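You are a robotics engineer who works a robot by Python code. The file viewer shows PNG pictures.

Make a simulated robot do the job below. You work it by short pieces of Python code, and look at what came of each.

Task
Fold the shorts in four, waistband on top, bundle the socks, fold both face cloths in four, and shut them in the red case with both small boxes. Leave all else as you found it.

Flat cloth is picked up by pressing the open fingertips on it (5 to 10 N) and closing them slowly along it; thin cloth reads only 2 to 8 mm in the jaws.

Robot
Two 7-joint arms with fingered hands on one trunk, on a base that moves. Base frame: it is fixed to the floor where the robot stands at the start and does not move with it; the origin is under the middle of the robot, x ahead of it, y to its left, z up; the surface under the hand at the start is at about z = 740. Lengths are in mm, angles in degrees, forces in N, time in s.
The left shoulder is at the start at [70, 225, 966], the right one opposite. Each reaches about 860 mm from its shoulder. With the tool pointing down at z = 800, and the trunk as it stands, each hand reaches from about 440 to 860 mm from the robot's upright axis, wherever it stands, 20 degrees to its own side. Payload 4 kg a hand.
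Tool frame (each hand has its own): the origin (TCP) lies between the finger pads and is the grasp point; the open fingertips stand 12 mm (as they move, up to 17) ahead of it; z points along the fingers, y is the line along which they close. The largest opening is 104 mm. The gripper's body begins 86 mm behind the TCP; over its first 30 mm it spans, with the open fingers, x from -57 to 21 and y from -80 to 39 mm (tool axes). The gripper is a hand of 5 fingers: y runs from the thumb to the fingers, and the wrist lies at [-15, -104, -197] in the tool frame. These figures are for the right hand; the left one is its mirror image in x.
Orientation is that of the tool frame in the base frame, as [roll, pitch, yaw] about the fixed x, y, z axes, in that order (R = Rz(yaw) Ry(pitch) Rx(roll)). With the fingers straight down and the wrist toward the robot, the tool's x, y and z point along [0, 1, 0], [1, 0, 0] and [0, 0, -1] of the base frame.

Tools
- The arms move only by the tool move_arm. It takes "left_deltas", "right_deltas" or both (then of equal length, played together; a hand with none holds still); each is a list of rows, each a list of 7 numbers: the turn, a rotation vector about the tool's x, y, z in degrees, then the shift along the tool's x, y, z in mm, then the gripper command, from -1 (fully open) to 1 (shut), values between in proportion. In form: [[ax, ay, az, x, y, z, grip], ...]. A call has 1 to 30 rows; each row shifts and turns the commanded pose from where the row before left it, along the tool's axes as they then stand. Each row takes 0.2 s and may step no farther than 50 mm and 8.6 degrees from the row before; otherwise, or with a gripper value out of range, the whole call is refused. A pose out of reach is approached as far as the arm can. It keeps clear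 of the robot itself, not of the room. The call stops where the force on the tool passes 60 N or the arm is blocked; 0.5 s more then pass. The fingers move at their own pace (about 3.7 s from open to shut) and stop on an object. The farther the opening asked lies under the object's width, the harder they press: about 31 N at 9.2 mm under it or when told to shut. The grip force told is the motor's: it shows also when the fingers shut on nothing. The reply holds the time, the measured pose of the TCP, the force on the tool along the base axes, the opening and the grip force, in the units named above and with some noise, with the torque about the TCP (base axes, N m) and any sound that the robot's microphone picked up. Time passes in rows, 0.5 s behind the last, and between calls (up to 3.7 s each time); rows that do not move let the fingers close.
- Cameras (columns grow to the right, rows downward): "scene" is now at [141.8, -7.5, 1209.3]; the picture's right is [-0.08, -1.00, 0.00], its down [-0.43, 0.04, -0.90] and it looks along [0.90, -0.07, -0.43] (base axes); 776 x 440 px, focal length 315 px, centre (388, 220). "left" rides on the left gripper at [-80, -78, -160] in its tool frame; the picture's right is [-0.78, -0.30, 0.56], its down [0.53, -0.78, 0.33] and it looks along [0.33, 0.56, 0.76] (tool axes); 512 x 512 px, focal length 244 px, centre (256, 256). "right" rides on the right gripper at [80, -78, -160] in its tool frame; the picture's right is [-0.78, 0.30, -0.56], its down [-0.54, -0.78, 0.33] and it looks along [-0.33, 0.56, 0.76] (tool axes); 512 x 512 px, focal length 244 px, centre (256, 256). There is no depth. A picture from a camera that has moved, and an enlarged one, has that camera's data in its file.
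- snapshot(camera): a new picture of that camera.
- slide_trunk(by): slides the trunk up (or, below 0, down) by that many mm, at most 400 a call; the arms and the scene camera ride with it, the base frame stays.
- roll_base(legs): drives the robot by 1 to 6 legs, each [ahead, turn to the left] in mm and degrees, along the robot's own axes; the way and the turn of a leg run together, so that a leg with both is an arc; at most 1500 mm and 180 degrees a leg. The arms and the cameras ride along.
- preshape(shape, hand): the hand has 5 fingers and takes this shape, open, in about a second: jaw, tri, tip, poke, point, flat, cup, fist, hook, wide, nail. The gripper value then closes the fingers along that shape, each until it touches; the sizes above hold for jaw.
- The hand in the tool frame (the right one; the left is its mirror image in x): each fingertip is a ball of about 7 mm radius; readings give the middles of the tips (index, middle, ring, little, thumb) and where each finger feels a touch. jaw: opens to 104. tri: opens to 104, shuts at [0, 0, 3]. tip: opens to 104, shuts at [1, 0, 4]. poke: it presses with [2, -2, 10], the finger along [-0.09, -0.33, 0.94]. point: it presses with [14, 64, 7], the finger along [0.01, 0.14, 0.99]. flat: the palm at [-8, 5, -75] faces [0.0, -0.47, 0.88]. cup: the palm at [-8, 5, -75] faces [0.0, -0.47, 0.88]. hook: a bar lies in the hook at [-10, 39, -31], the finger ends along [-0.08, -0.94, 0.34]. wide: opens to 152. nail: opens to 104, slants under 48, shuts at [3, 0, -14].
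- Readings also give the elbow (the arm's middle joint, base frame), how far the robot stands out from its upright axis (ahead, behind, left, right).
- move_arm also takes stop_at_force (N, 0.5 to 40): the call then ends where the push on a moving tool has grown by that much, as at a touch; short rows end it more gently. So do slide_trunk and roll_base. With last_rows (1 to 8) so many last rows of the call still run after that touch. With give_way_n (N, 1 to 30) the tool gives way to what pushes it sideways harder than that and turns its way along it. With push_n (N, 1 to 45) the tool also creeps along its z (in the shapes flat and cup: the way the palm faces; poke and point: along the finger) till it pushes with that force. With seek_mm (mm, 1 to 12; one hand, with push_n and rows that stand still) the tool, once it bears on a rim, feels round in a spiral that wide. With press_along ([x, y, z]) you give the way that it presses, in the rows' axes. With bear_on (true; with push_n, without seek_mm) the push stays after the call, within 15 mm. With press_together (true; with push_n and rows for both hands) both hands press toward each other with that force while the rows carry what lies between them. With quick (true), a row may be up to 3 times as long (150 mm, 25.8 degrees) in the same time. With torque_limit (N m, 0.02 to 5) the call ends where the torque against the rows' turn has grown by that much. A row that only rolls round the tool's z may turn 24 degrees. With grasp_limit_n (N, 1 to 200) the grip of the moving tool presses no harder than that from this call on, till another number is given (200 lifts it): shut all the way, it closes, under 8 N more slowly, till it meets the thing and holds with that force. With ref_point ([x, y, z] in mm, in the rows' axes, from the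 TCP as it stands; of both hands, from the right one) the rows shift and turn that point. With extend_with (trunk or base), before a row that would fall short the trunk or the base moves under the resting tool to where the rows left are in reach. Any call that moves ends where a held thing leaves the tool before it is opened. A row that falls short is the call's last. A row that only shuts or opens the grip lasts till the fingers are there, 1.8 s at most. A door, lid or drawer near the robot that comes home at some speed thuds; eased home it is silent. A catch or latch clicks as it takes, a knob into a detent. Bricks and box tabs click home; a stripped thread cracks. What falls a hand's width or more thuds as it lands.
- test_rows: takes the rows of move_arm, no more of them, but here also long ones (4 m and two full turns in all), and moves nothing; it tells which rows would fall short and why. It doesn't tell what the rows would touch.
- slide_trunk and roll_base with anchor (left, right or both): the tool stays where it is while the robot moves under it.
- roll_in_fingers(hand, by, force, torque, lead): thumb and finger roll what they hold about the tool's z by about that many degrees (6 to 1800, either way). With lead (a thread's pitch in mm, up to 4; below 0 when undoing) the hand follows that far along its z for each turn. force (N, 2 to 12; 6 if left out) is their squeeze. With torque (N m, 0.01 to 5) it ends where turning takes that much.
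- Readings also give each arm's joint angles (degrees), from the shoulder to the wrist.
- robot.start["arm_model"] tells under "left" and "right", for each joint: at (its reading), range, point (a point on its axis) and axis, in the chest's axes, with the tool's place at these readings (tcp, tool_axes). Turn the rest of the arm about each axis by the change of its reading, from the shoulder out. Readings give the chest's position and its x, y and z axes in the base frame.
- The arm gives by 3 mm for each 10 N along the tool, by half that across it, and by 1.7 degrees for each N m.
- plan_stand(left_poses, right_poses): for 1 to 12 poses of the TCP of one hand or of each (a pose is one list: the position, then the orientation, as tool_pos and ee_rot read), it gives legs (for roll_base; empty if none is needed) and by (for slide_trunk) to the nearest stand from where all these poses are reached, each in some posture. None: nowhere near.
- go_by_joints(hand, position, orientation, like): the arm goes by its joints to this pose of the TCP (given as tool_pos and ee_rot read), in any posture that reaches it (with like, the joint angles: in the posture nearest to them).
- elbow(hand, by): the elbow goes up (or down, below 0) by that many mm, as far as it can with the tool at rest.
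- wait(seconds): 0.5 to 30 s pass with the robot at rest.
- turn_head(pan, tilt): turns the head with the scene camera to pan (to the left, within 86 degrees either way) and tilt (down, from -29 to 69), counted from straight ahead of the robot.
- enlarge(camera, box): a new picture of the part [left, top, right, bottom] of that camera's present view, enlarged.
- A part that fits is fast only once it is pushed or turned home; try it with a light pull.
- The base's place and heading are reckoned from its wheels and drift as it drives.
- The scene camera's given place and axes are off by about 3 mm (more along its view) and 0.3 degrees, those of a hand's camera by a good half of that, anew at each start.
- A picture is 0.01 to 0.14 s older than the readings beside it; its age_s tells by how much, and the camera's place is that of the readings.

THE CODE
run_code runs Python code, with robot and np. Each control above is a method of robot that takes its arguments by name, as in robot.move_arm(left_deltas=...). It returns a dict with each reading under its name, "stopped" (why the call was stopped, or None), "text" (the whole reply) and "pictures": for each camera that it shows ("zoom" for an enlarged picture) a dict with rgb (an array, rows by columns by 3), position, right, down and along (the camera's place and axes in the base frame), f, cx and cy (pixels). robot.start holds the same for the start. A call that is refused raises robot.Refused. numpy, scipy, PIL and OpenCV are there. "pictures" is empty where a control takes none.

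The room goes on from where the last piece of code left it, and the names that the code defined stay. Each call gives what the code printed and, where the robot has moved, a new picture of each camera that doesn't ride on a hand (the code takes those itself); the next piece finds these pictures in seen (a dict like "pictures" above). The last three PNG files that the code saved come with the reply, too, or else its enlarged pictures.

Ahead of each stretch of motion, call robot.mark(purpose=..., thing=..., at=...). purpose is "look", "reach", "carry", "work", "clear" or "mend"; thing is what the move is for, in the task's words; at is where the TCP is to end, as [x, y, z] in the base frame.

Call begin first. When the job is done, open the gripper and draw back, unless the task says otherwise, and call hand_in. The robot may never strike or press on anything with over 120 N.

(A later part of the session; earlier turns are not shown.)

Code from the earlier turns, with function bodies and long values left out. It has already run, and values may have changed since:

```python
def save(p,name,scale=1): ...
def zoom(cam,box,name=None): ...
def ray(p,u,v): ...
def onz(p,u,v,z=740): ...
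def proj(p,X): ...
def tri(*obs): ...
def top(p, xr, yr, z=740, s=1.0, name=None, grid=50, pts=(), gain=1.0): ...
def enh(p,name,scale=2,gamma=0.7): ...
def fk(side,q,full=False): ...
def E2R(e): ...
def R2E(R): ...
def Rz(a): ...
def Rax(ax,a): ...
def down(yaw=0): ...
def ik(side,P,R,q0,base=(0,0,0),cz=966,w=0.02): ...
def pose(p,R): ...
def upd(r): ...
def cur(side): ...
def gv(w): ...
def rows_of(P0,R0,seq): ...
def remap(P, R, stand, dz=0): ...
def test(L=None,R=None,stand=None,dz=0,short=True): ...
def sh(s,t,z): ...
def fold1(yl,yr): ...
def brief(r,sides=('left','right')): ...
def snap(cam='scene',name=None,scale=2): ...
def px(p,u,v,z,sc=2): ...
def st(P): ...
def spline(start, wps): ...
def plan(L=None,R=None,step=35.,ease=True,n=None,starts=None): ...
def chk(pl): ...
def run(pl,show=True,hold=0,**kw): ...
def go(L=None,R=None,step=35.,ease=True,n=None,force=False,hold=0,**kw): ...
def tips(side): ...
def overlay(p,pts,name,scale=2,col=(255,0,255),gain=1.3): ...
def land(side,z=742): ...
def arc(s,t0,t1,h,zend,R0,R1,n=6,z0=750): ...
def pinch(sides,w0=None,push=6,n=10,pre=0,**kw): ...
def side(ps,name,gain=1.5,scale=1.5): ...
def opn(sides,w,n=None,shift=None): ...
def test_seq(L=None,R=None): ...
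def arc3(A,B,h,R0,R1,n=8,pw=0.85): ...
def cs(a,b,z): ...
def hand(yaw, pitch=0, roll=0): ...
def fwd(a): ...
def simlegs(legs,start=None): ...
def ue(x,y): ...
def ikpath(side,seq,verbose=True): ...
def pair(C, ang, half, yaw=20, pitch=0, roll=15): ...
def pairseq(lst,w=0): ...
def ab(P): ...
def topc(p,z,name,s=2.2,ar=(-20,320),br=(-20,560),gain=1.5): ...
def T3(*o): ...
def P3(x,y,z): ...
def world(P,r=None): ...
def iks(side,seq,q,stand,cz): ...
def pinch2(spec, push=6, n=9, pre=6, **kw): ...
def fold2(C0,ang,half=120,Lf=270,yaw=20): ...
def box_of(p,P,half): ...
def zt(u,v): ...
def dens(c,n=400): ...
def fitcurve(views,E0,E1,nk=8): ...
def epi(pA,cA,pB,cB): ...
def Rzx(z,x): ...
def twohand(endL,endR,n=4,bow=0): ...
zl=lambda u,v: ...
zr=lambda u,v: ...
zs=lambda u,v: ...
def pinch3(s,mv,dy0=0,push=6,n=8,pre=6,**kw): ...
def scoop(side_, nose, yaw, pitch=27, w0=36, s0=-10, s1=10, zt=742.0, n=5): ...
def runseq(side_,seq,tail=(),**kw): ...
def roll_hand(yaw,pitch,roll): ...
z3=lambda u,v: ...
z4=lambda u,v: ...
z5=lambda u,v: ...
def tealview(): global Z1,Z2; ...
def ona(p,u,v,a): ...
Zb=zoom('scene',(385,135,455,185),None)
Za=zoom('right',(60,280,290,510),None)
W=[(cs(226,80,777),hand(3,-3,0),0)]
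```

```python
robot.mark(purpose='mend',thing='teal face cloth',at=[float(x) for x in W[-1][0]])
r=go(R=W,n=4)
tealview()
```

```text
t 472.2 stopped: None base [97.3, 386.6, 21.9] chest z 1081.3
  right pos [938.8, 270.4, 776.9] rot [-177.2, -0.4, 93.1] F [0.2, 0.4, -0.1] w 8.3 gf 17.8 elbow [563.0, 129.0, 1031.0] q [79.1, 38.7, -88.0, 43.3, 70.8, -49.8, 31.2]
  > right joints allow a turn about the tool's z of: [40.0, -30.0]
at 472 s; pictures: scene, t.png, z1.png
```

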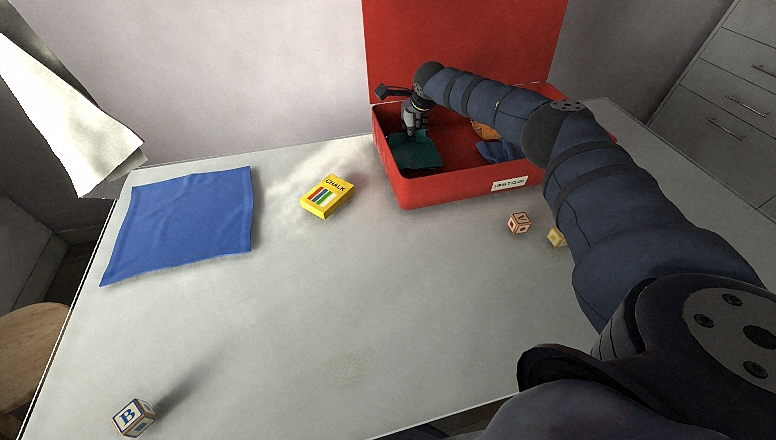

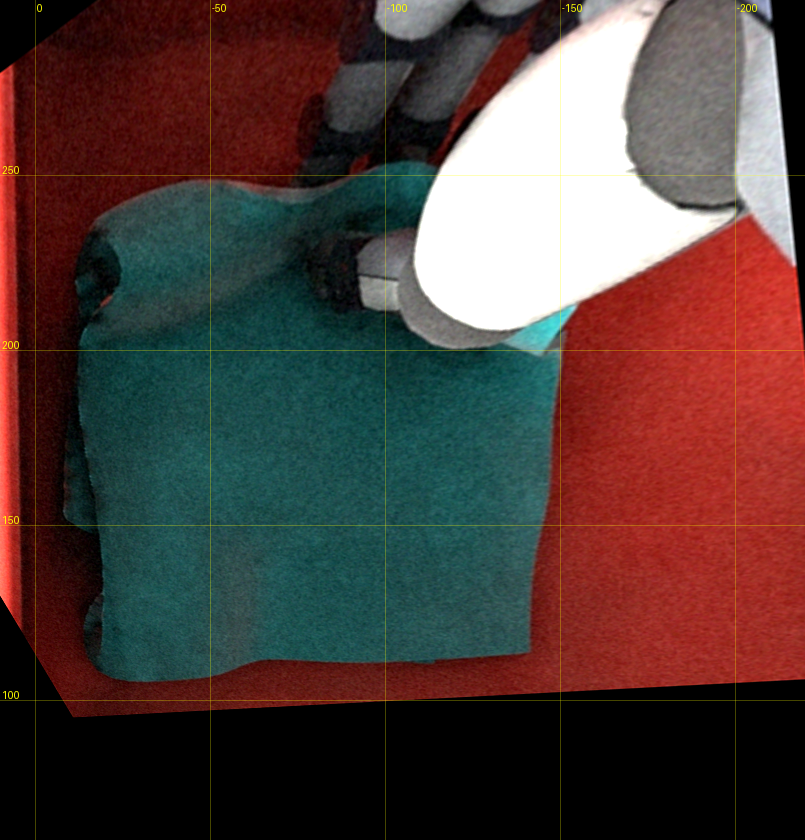

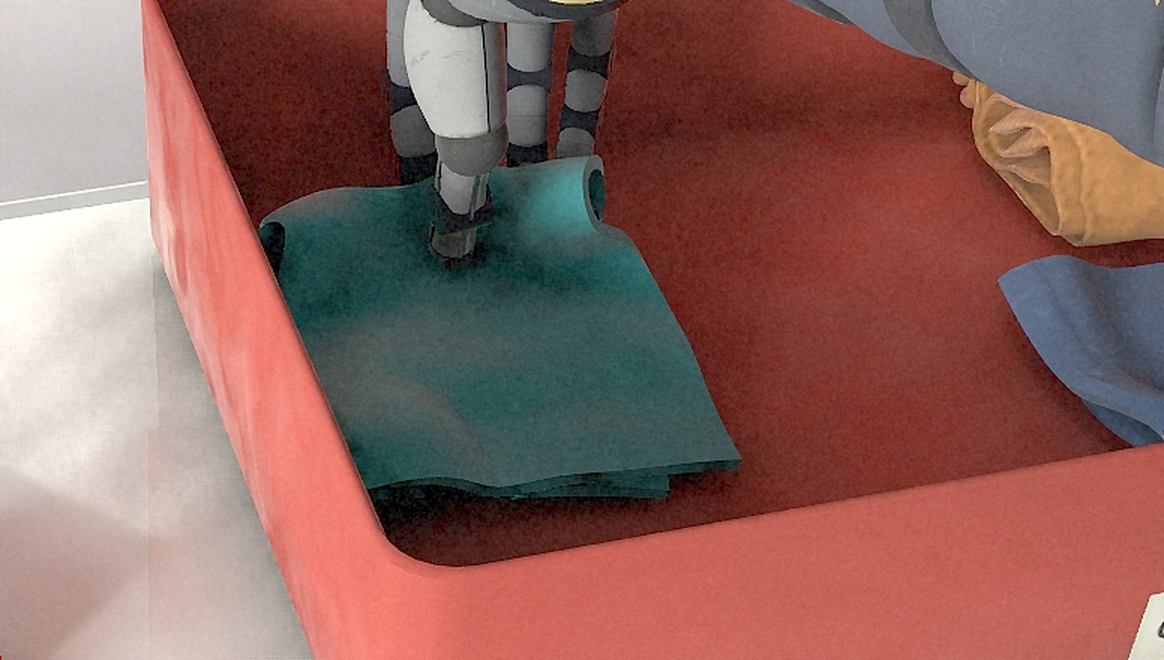

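```python
def stack(cam,box,n=6):
    ps=[zoom(cam,box,None) for _ in range(n)]
    q=dict(ps[0]); q['rgb']=np.mean([np.asarray(p['rgb']).astype(float) for p in ps],0).astype(np.uint8); return q
Zb=stack('scene',(392,155,448,182)); enh(Zb,'z1.png',2.0,0.4)
Za=stack('right',(90,260,270,480)); enh(Za,'z2.png',2.0,0.4)
```

```text
at 472 s; pictures: z1.png, z2.png
```

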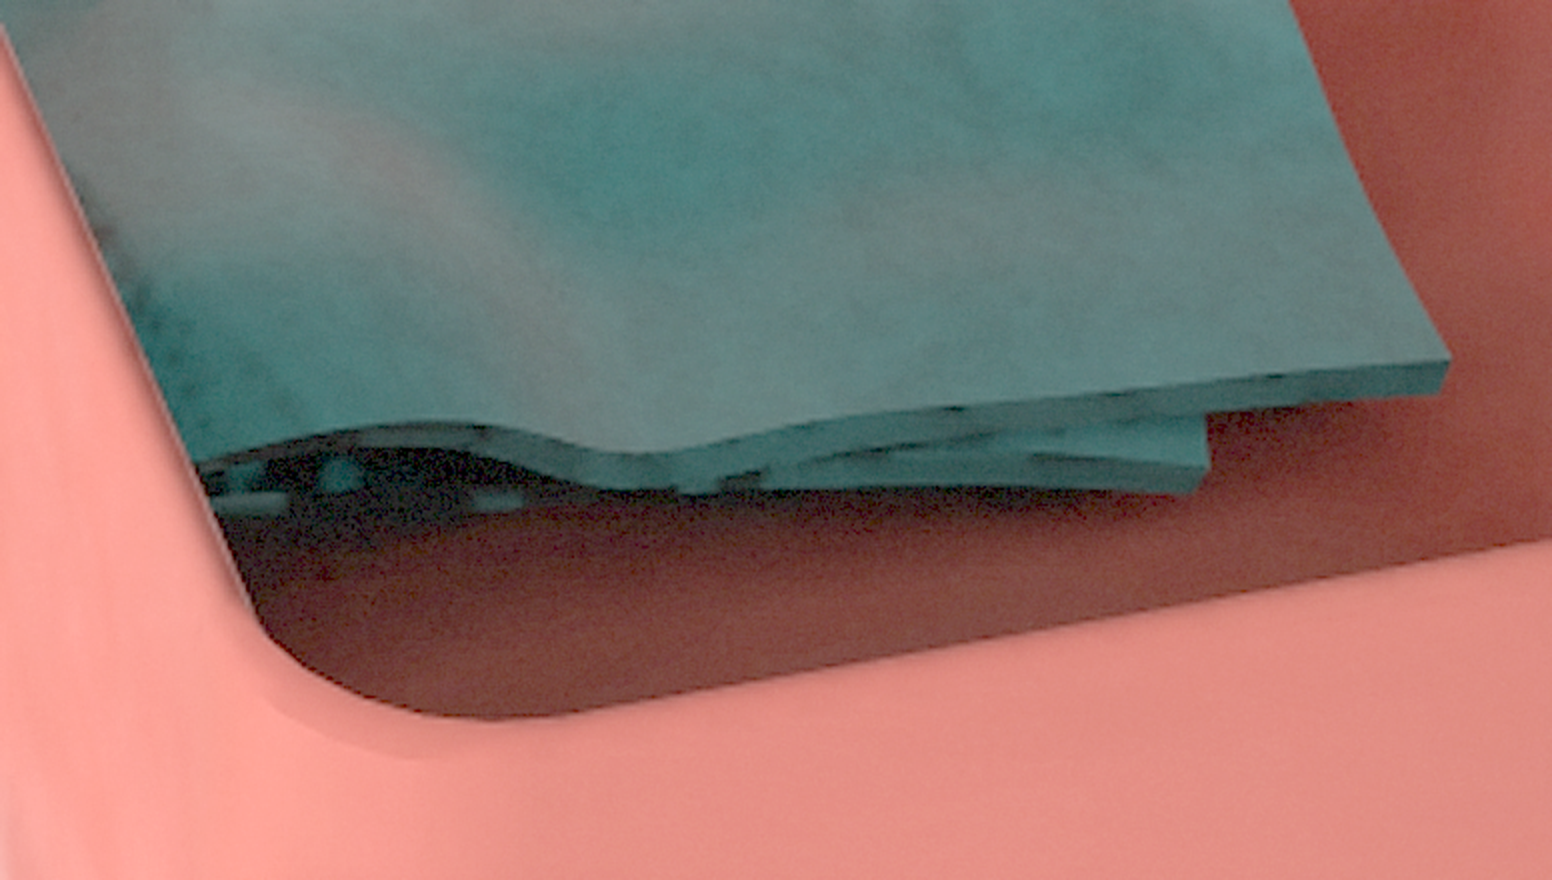

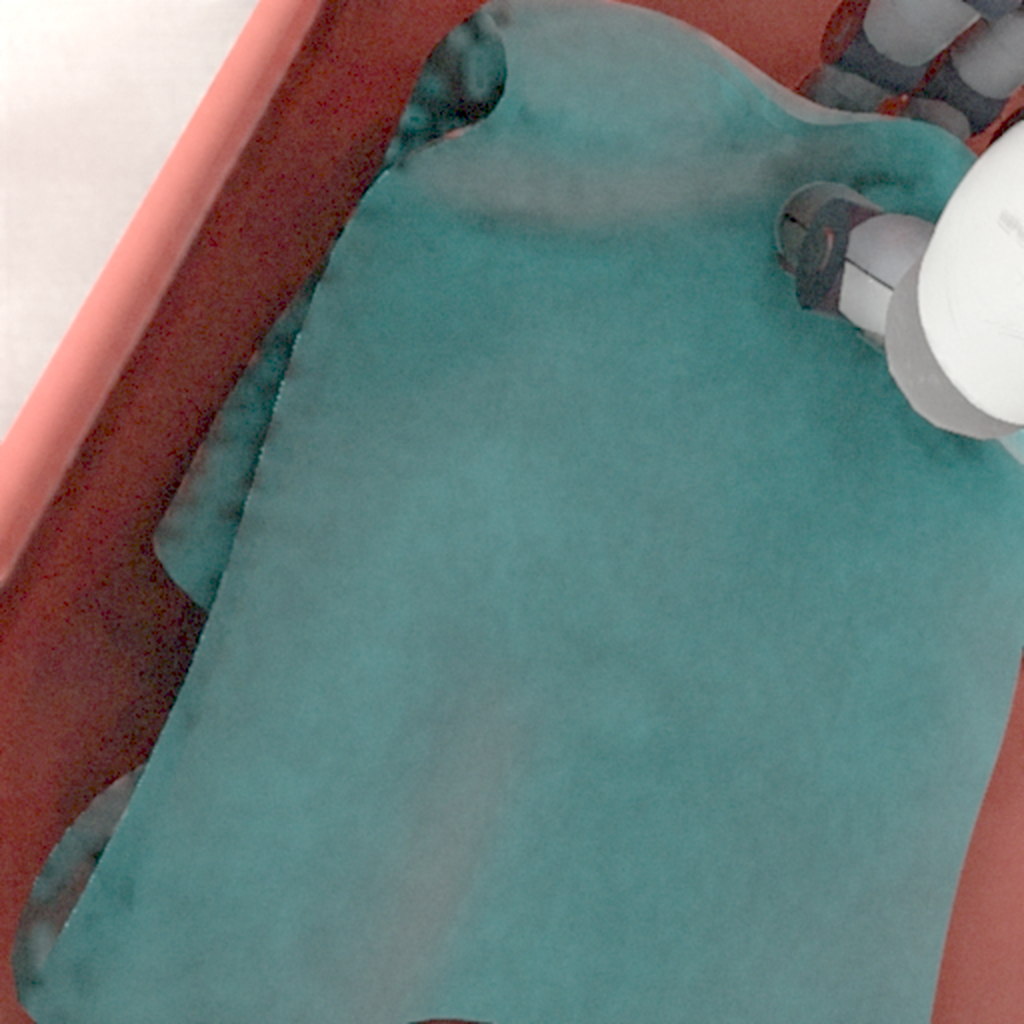

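```python
def tst(R=None,L=None,**kw):
    f=lambda W:None if W is None else [(p,R_,gv(w)) for p,R_,w in W]
    return test(L=f(L),R=f(R),**kw)
seq=[(cs(229,80,776),hand(3,-2,0),14),(cs(232,80,775),hand(3,0,0),20),(cs(235,80,775),hand(3,2,0),26),(cs(238,80,777),hand(3,4,0),30),(cs(243,80,785),hand(3,7,0),30),(cs(247,80,798),hand(3,10,0),30),(cs(247,80,815),hand(3,12,0),30)]
print(tst(R=seq))
for s in seq: print(ab(s[0]+s[1]@np.array([0,s[2]/2+14,3])),ab(s[0]+s[1]@np.array([0,s[2]/2+36,-60])),ab(s[0]+s[1]@np.array([0,39,-100])))
```

```text
every row is in reach
[250.  82. 772.] [274.  84. 834.] [271.  84. 875.]
[256.  82. 772.] [278.  84. 835.] [271.  84. 875.]
[262.  83. 773.] [282.  84. 837.] [270.  83. 876.]
[267.  83. 776.] [284.  84. 840.] [270.  83. 879.]
[272.  83. 786.] [286.  84. 851.] [269.  82. 889.]
[276.  83. 800.] [287.  84. 866.] [268.  82. 903.]
[276.  83. 818.] [284.  83. 884.] [264.  82. 921.]
at 472 s; pictures: scene
```

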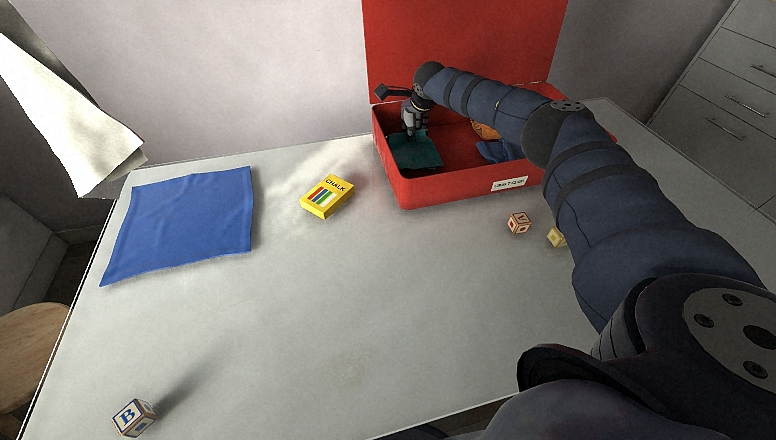

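```python
seq=[(cs(229,80,776),hand(3,-2,0),14),(cs(232,80,775),hand(3,0,0),20),(cs(235,80,775),hand(3,2,0),26),(cs(238,80,777),hand(3,4,0),30),(cs(242,80,785),hand(3,7,0),30),(cs(244,80,798),hand(3,10,0),30),(cs(241,80,818),hand(3,12,0),30),(cs(228,80,838),hand(3,13,0),30),(cs(216,80,848),hand(3,14,0),30)]
robot.mark(purpose='clear',thing='teal face cloth',at=[float(x) for x in seq[-1][0]])
r=runseq('right',seq)
Z2=zoom('right',(40,200,350,510),None); topc(Z2,762,'t.png',3.5,(60,300),(-10,220),gain=2.2)
Z1=zoom('scene',(375,110,475,190),None); enh(Z1,'z1.png',1.5,0.6)
```

```text
t 474.5 stopped: None base [97.3, 386.6, 21.9] chest z 1078.5
  right pos [928.7, 268.9, 848.6] rot [166.0, 0.3, 92.5] F [0.7, -0.3, -0.7] w 29.9 gf 0.1 elbow [540.0, 56.0, 1056.0] q [84.3, 52.5, -92.3, 72.5, 46.2, -47.8, 59.2]
  > right joints allow a turn about the tool's z of: [90.0, -30.0]
at 475 s; pictures: scene, t.png, z1.png
```

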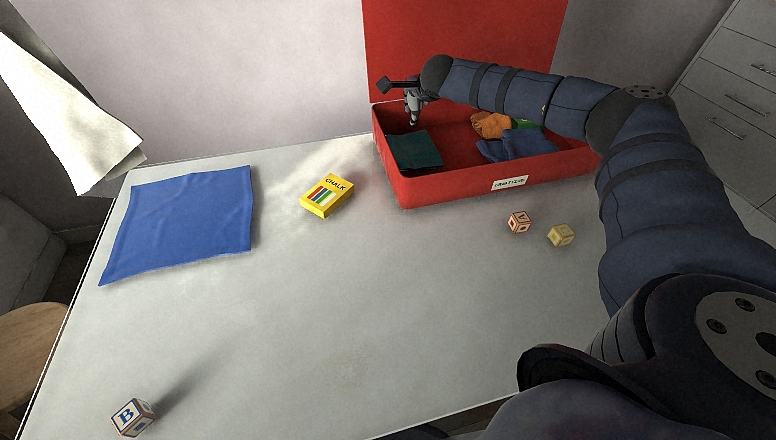

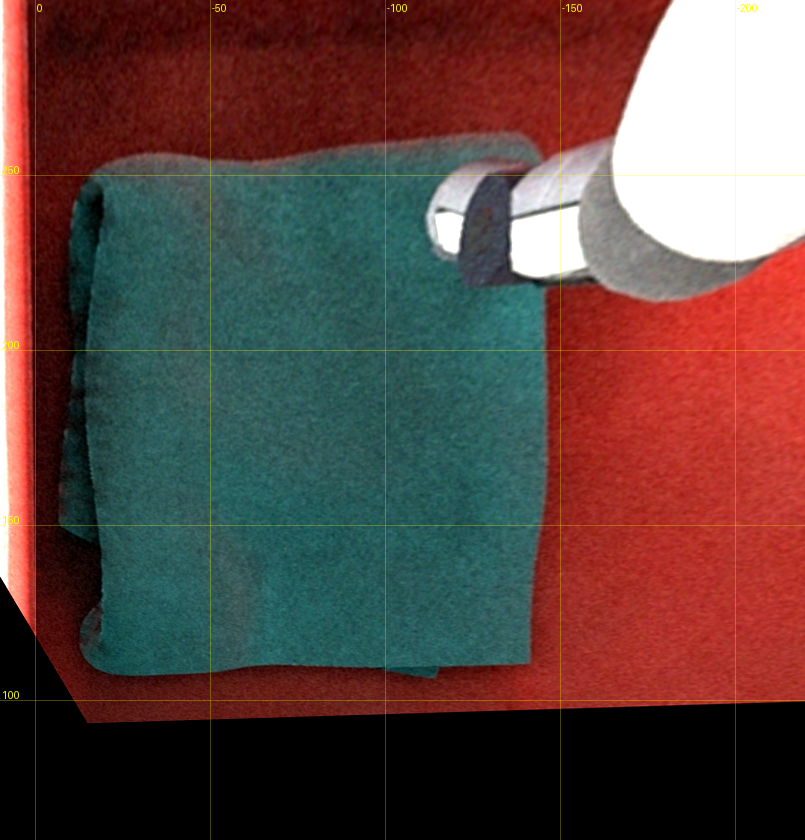

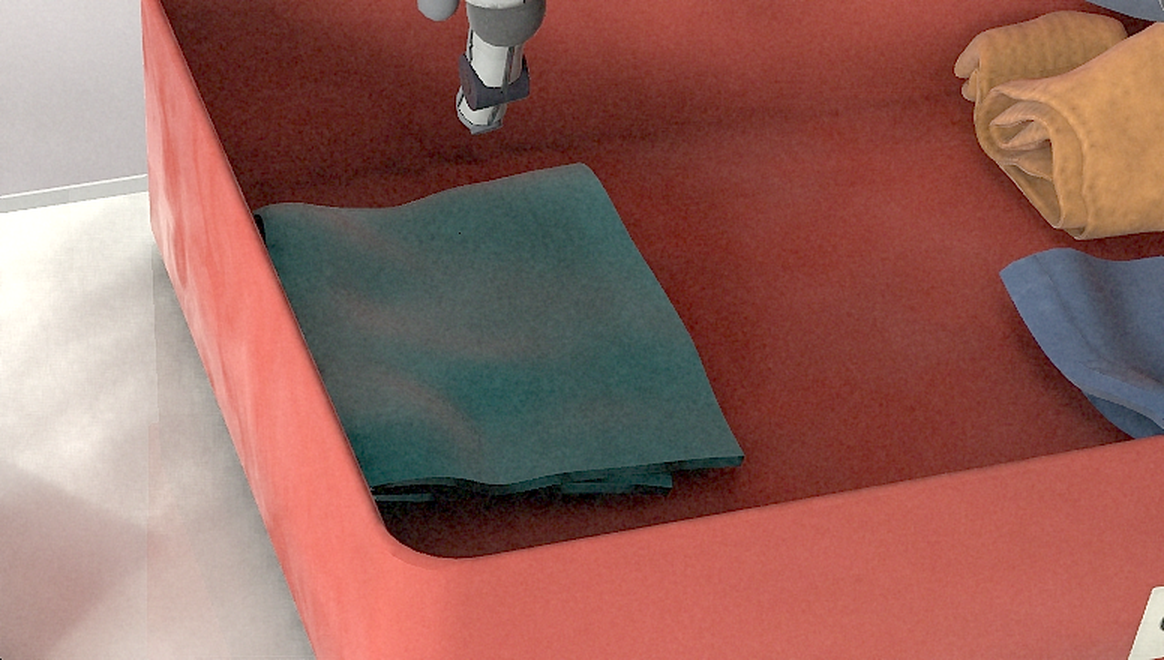

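```python
E=cs(109,72,0)
SC=scoop('right',E[:2],8,pitch=18,w0=40,s0=-10,s1=17,zt=744.3,n=6)
for s in SC: print(ab(s[0]),round(s[2],1),ab(s[0]+s[1]@np.array([0,s[2]/2+7,3.5])),ab(s[0]+s[1]@np.array([0,-80,-116])))
P0,R0,w0=SC[0]
W=[(cs(160,75,822),hand(6,16,0),40),(P0+[0,0,22]+fwd(8)*2,R0,40)]
print(tst(R=W+SC))
robot.mark(purpose='mend',thing='teal face cloth',at=[float(x) for x in P0])
r=go(R=W,step=25)
Z2=zoom('right',(40,160,350,470),None); overlay(Z2,list(land('right',752)),'z2.png',2,gain=2.2)
```

```text
[124.  72. 763.] 40.0 [151.  72. 768.] [ 12.  71. 848.]
[127.  72. 762.] 35.3 [151.  72. 766.] [ 15.  72. 848.]
[129.  72. 761.] 30.5 [151.  72. 765.] [ 17.  72. 847.]
[131.  72. 760.] 25.8 [151.  72. 763.] [ 19.  72. 846.]
[133.  72. 760.] 21.1 [151.  72. 762.] [ 21.  72. 845.]
[136.  72. 759.] 16.3 [151.  72. 760.] [ 24.  72. 845.]
[138.  72. 758.] 11.6 [151.  72. 759.] [ 26.  72. 844.]
every row is in reach
t 477.1 stopped: None base [97.3, 386.6, 21.9] chest z 1078.5
  right pos [837.7, 263.7, 784.7] rot [162.2, 0.1, 98.3] F [1.1, -1.4, -0.3] w 38.5 gf 0.0 elbow [495.0, -6.0, 1030.0] q [72.5, 64.7, -91.4, 96.2, 24.1, -45.8, 77.9]
  > right joints allow a turn about the tool's z of: [160.0, -30.0]
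at 477 s; pictures: scene, z2.png
```

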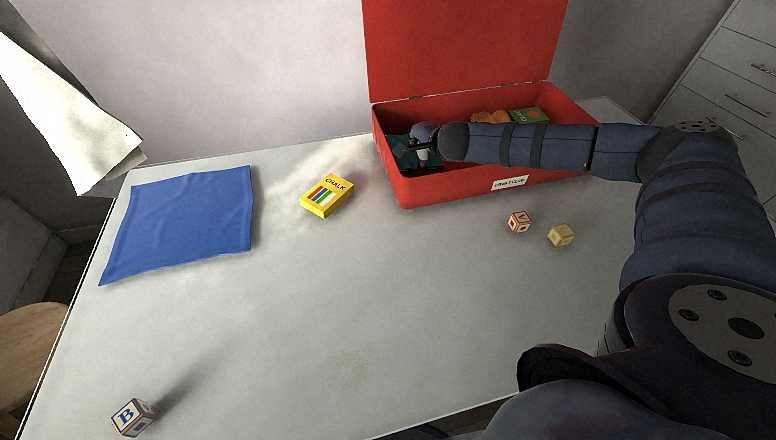

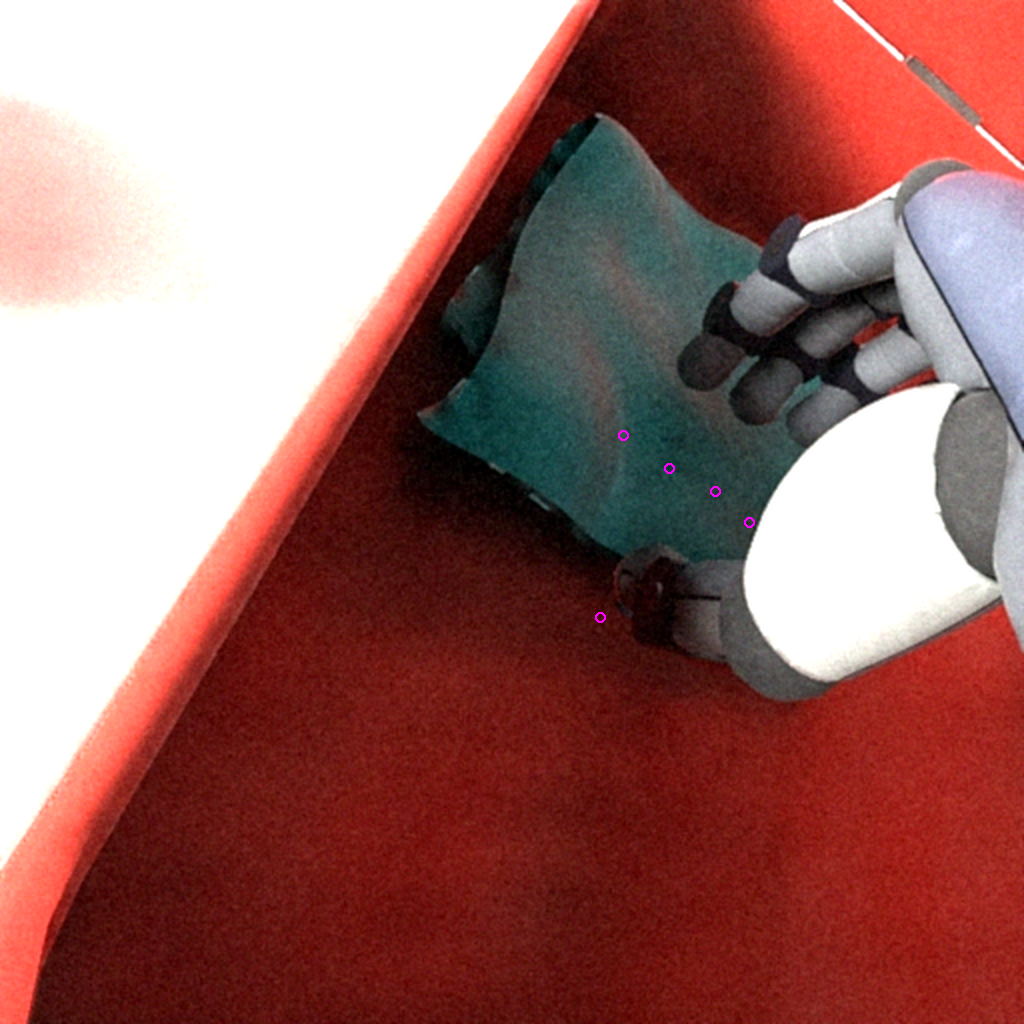

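```python
for z in (748,752,756): print(z,ab(px(Z2,615,550,z)),ab(px(Z2,442,322,z)),ab(px(Z2,474,356,z)),ab(px(Z2,418,413,z)))
print([ab(t) for t in tips('right')])
```

```text
748 [121.  75. 748.] [159.   8. 748.] [154.  20. 748.] [129.  14. 748.]
752 [118.  73. 752.] [155.   8. 752.] [150.  19. 752.] [126.  14. 752.]
756 [115.  71. 756.] [151.   8. 756.] [147.  19. 756.] [123.  13. 756.]
[array([153.,  67., 790.]), array([151.,  83., 790.]), array([153., 101., 794.]), array([149., 114., 805.]), array([100.,  73., 773.])]
at 477 s; pictures: none, as the robot has not moved
```

```python
SC=scoop('right',cs(110,73,0)[:2],8,pitch=18,w0=40,s0=-10,s1=16,zt=744.6,n=6)
r=go(R=[SC[0]],n=3,stop_at_force=8)
print([ab(t) for t in tips('right')])
if not r['stopped']:
    r=runseq('right',SC[1:],tail=(0,0),grasp_limit_n=16)
    print([ab(t) for t in tips('right')],r['right_fingertips'])
Z2=zoom('right',(80,200,330,450),None); enh(Z2,'z2.png',2.0,0.5)
```

```text
t 478.6 stopped: None base [97.3, 386.5, 21.9] chest z 1080.3
  right pos [837.0, 263.2, 765.4] rot [162.2, 0.0, 98.2] F [0.1, -1.6, 3.7] w 38.5 gf 0.0 elbow [497.0, -2.0, 1025.0] q [70.8, 63.7, -92.7, 94.3, 21.0, -44.0, 81.1]
  > right_touch: [-, -, -, -, [4.0, -31.3, 12.0]]
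  > right joints allow a turn about the tool's z of: [160.0, -30.0]
[array([152.,  67., 770.]), array([151.,  84., 770.]), array([152., 101., 775.]), array([148., 115., 786.]), array([ 99.,  73., 754.])]
t 481.0 stopped: None base [97.3, 386.5, 21.9] chest z 1080.2
  right pos [850.6, 264.8, 761.2] rot [161.3, 0.0, 98.0] F [-1.5, -2.4, 6.8] w 13.0 gf 15.9 elbow [503.0, 6.0, 1020.0] q [70.0, 61.8, -92.1, 90.9, 19.9, -42.5, 81.5]
  > left_mean force: [0.24, -0.9, -0.46]
  > right_mean force: [-1.54, -1.88, 6.61]
  > right joints allow a turn about the tool's z of: [150.0, -30.0]
[array([151.,  67., 763.]), array([153.,  83., 763.]), array([149., 101., 764.]), array([145., 115., 776.]), array([133.,  71., 759.])] [[5.8, 12.1, 2.6], [-10.2, 14.6, 3.4], [-28.1, 10.5, 0.6], [-42.0, 11.2, -12.3], [1.8, -5.8, 0.4]]
at 481 s; pictures: scene, z2.png
```

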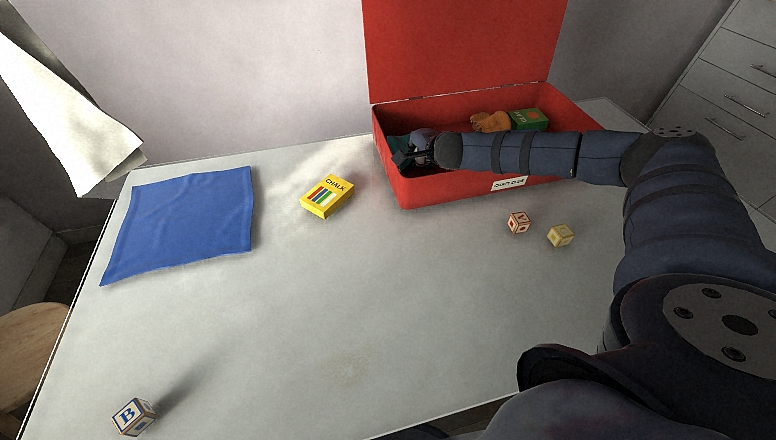

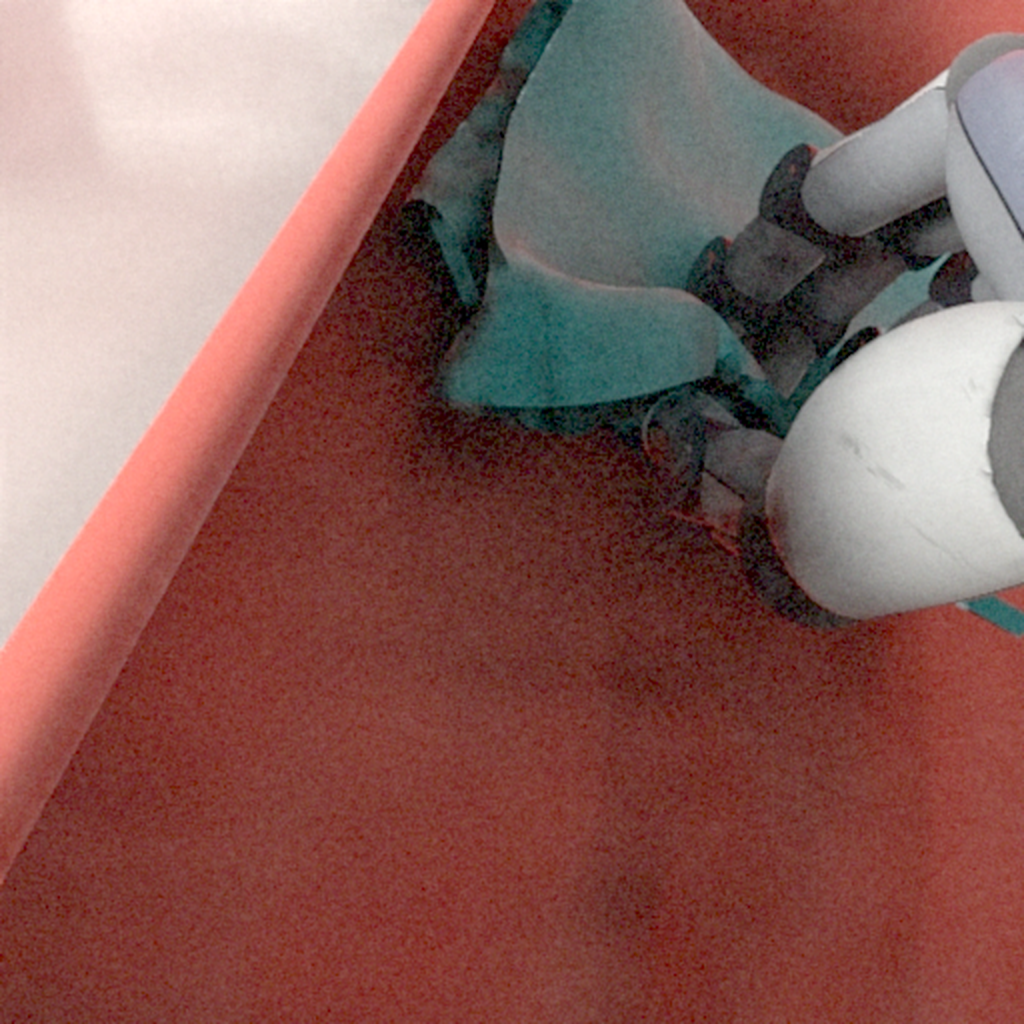

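```python
W=[(cs(143,73,790),hand(8,21,0),0),(cs(166,73,820),hand(8,24,0),0)]
robot.mark(purpose='mend',thing='teal face cloth',at=[float(x) for x in W[-1][0]])
r=go(R=W,step=14)
Z2=stack('right',(80,200,330,450),3); enh(Z2,'z2.png',2.0,0.45)
Z1=stack('scene',(375,110,475,190),3); enh(Z1,'z1.png',1.5,0.55)
```

```text
t 483.0 stopped: None base [97.3, 386.5, 21.9] chest z 1079.9
  right pos [878.4, 267.6, 814.9] rot [156.5, -0.2, 98.0] F [0.7, -1.0, -1.3] w 9.1 gf 15.7 elbow [506.0, 6.0, 1035.0] q [75.0, 62.2, -91.5, 90.5, 20.5, -42.7, 79.6]
  > right joints allow a turn about the tool's z of: [150.0, -30.0]
at 483 s; pictures: scene, z2.png, z1.png
```

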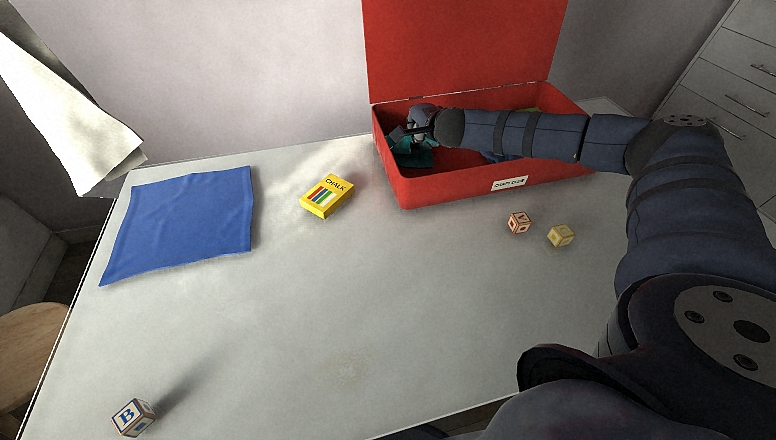

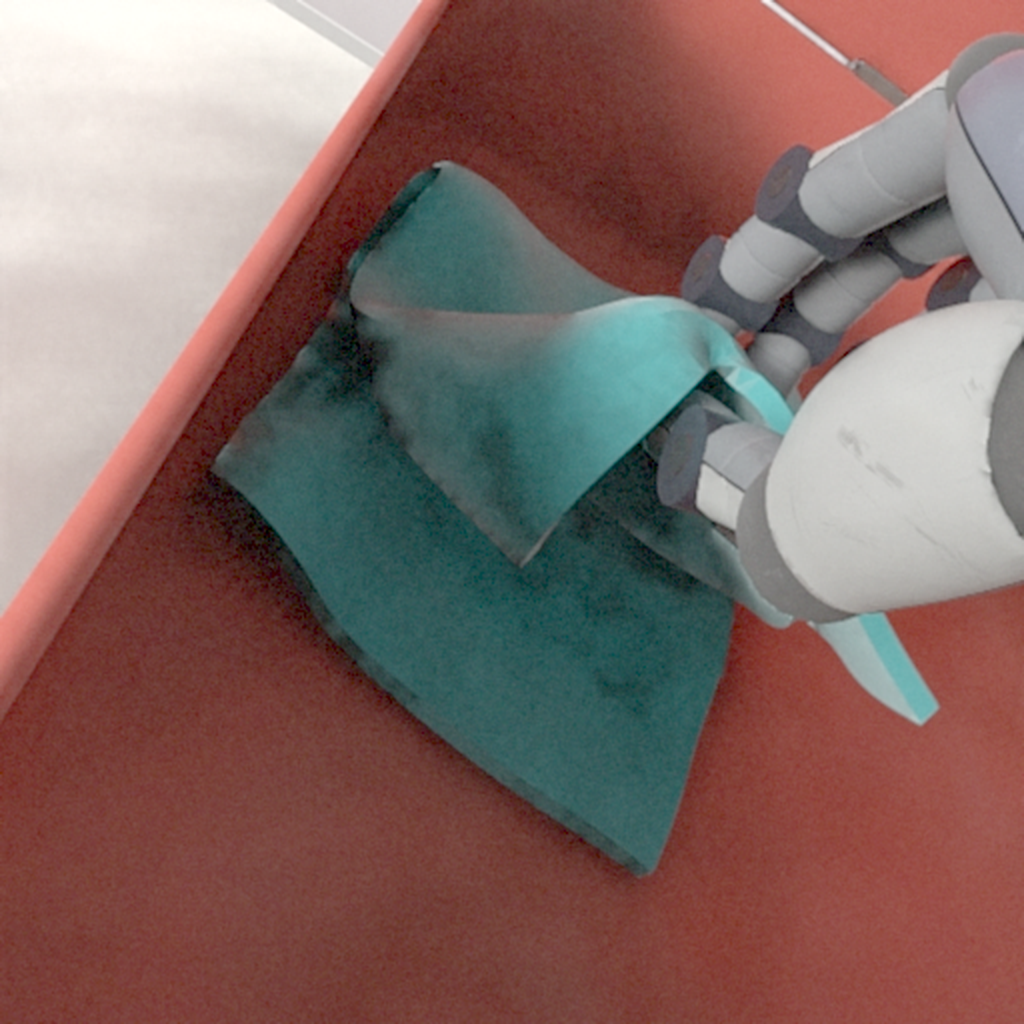

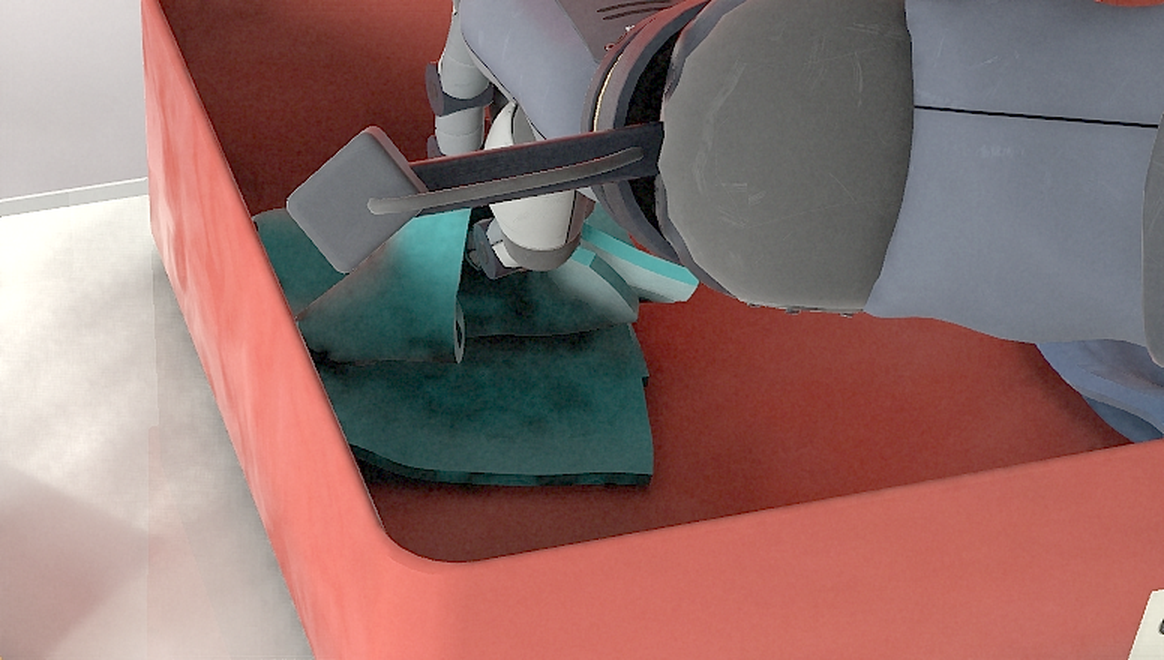

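```python
print('C1',*(lambda X,e:(ab(X),e))(*tri((Z1,697/1.5,283/1.5),(Z2,937/2,708/2))))
print('C2?',*(lambda X,e:(ab(X),e))(*tri((Z1,638/1.5,305/1.5),(Z2,792/2,622/2))))
print('Mtop',*(lambda X,e:(ab(X),e))(*tri((Z1,460/1.5,360/1.5),(Z2,522/2,565/2))))
print('C3',*(lambda X,e:(ab(X),e))(*tri((Z1,652/1.5,474/1.5),(Z2,655/2,866/2))))
print('C4',ab(onz(Z1,648/1.5,378/1.5,749)))
print('Mb',ab(px(Z2,215,468,757)))
Zb=stack('scene',(405,135,445,175),5); enh(Zb,'z1.png',2.0,0.42)
Za=stack('right',(190,270,330,410),5); enh(Za,'z2.png',2.0,0.45)
topc(Z2,753,'t.png',3.5,(60,300),(-10,220),gain=2.6)
```

```text
C1 [127. 128. 814.] [3.8, 3.8]
C2? [160. 125. 781.] [2.4, 2.4]
Mtop [146.  61. 780.] [0.1, 0.1]
C3 [121. 121. 743.] [1.6, 1.6]
C4 [159. 130. 749.]
Mb [152.   7. 757.]
at 483 s; pictures: z1.png, z2.png, t.png
```

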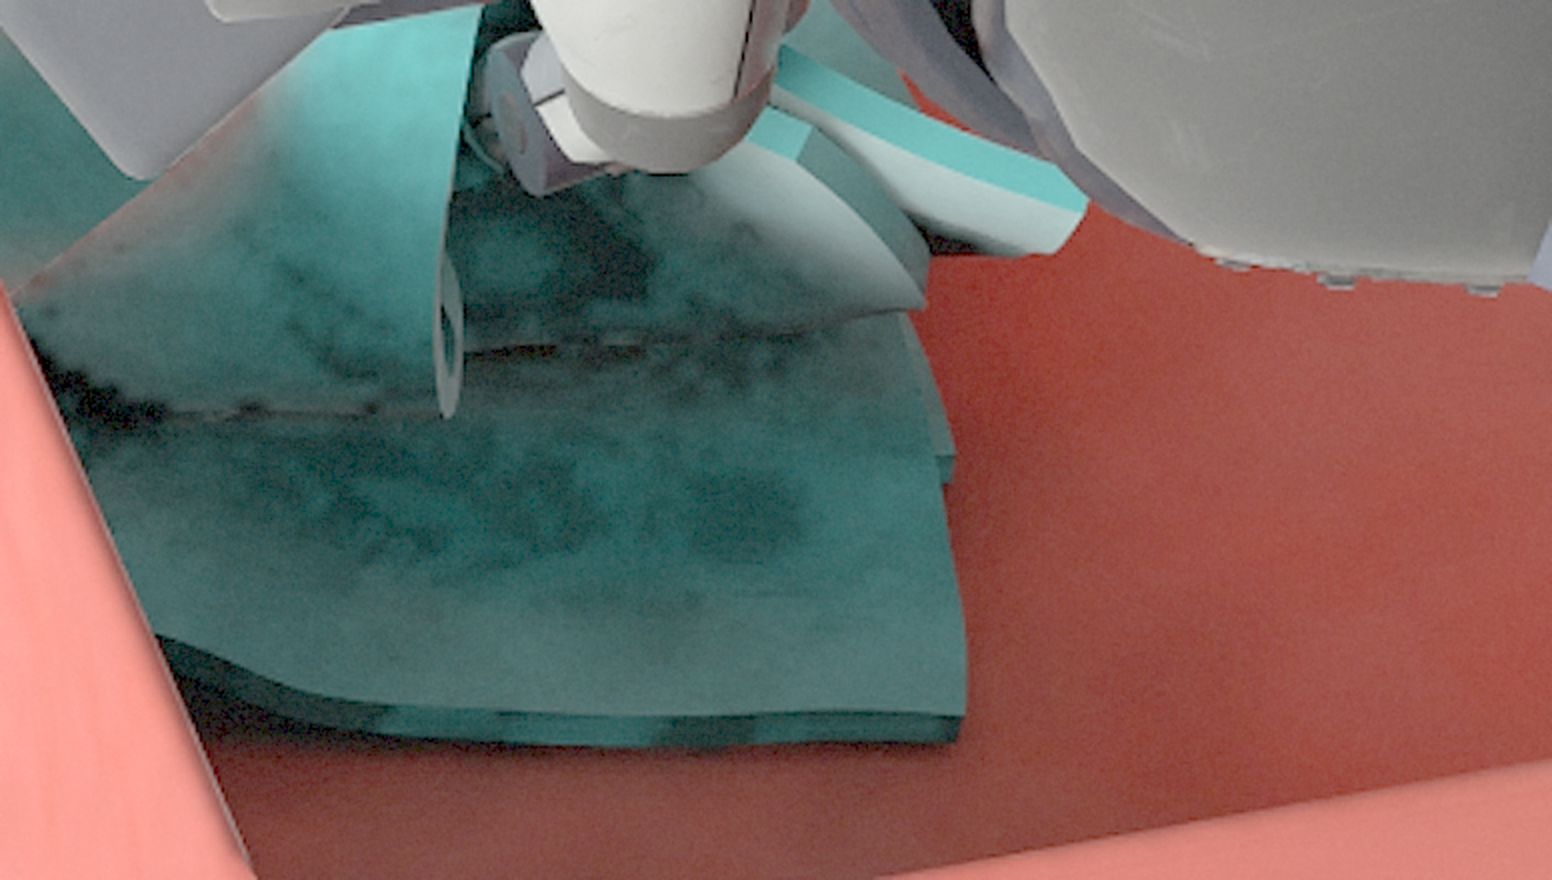

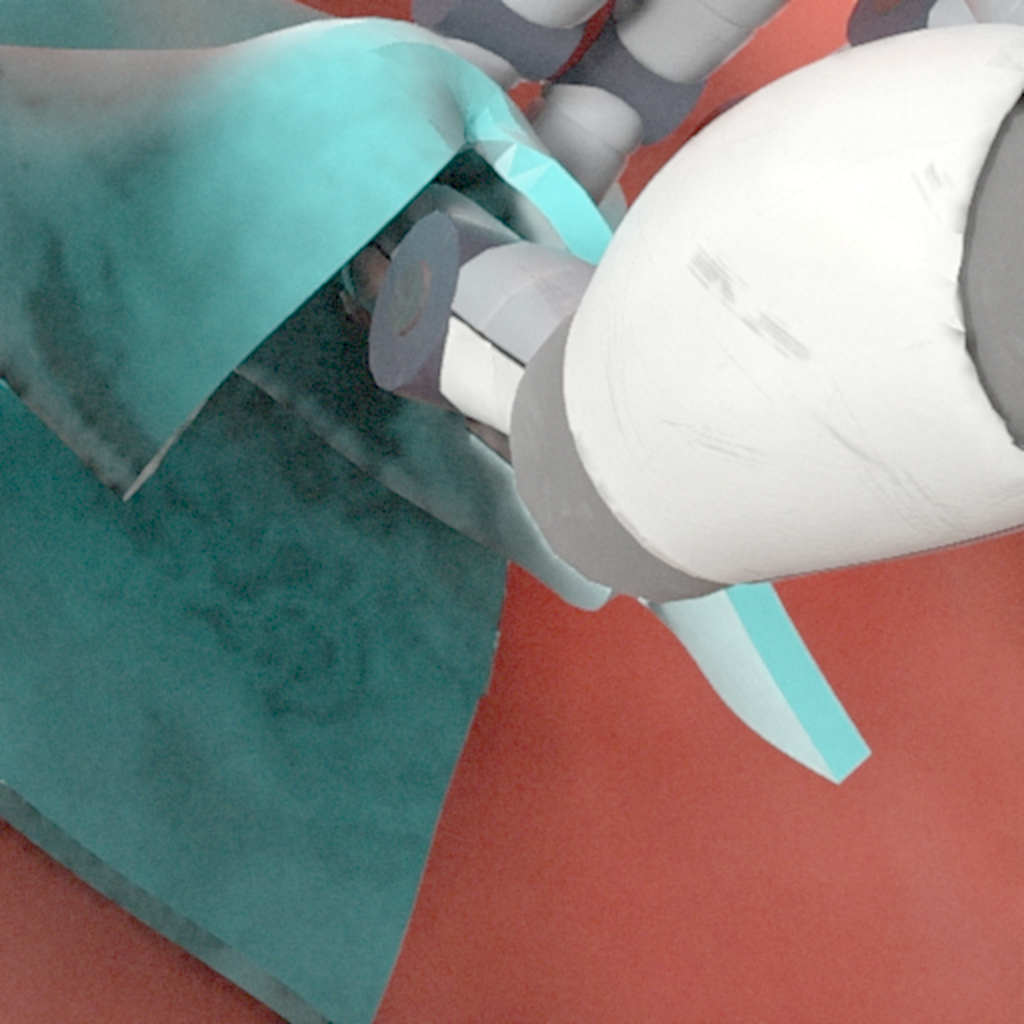

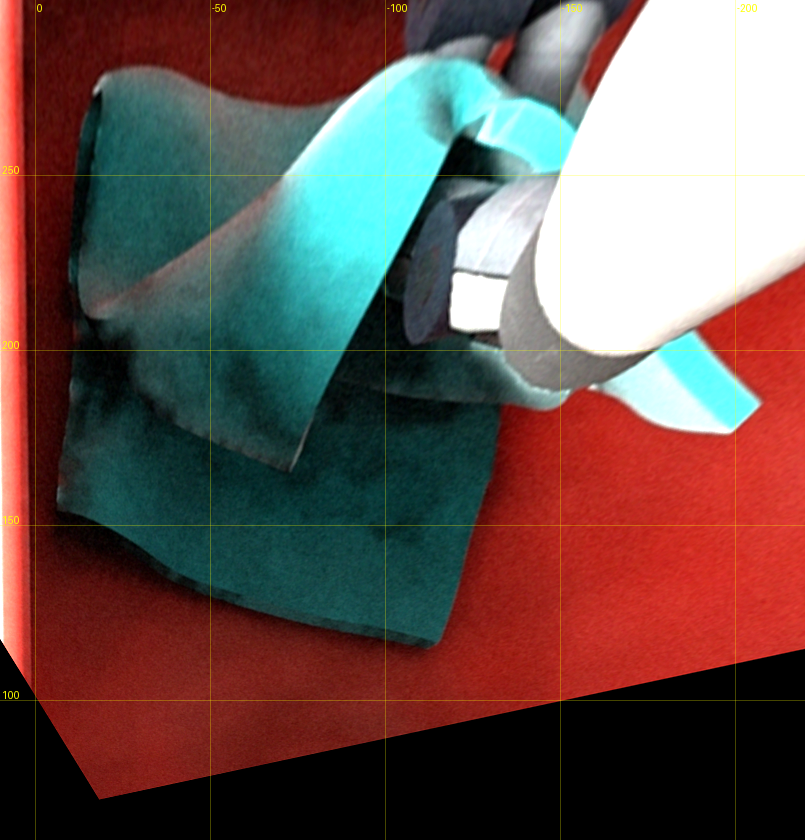

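```python
W=[(cs(195,72,830),hand(8,22,0),0),(cs(220,70,830),hand(8,20,0),0),(cs(198,70,817),hand(8,19,0),0),(cs(180,71,797),hand(8,18,0),0)]
print(tst(R=W))
robot.mark(purpose='mend',thing='teal face cloth',at=[float(x) for x in W[-1][0]])
r=go(R=W,step=13)
Z2=stack('right',(80,200,330,450),3); enh(Z2,'z2.png',2.0,0.45)
Z1=stack('scene',(375,110,475,190),3); enh(Z1,'z1.png',1.5,0.55)
topc(Z2,755,'t.png',3.5,(60,310),(-10,220),gain=2.6)
```

```text
every row is in reach
t 485.6 stopped: None base [97.3, 386.6, 21.9] chest z 1079.1
  right pos [891.4, 273.1, 797.3] rot [161.9, -0.3, 97.9] F [0.5, -0.8, -0.4] w 9.1 gf 15.7 elbow [520.0, 26.0, 1035.0] q [77.2, 58.0, -93.6, 83.1, 31.2, -41.0, 71.8]
  > right joints allow a turn about the tool's z of: [120.0, -20.0]
at 486 s; pictures: scene, z2.png, z1.png, t.png
```

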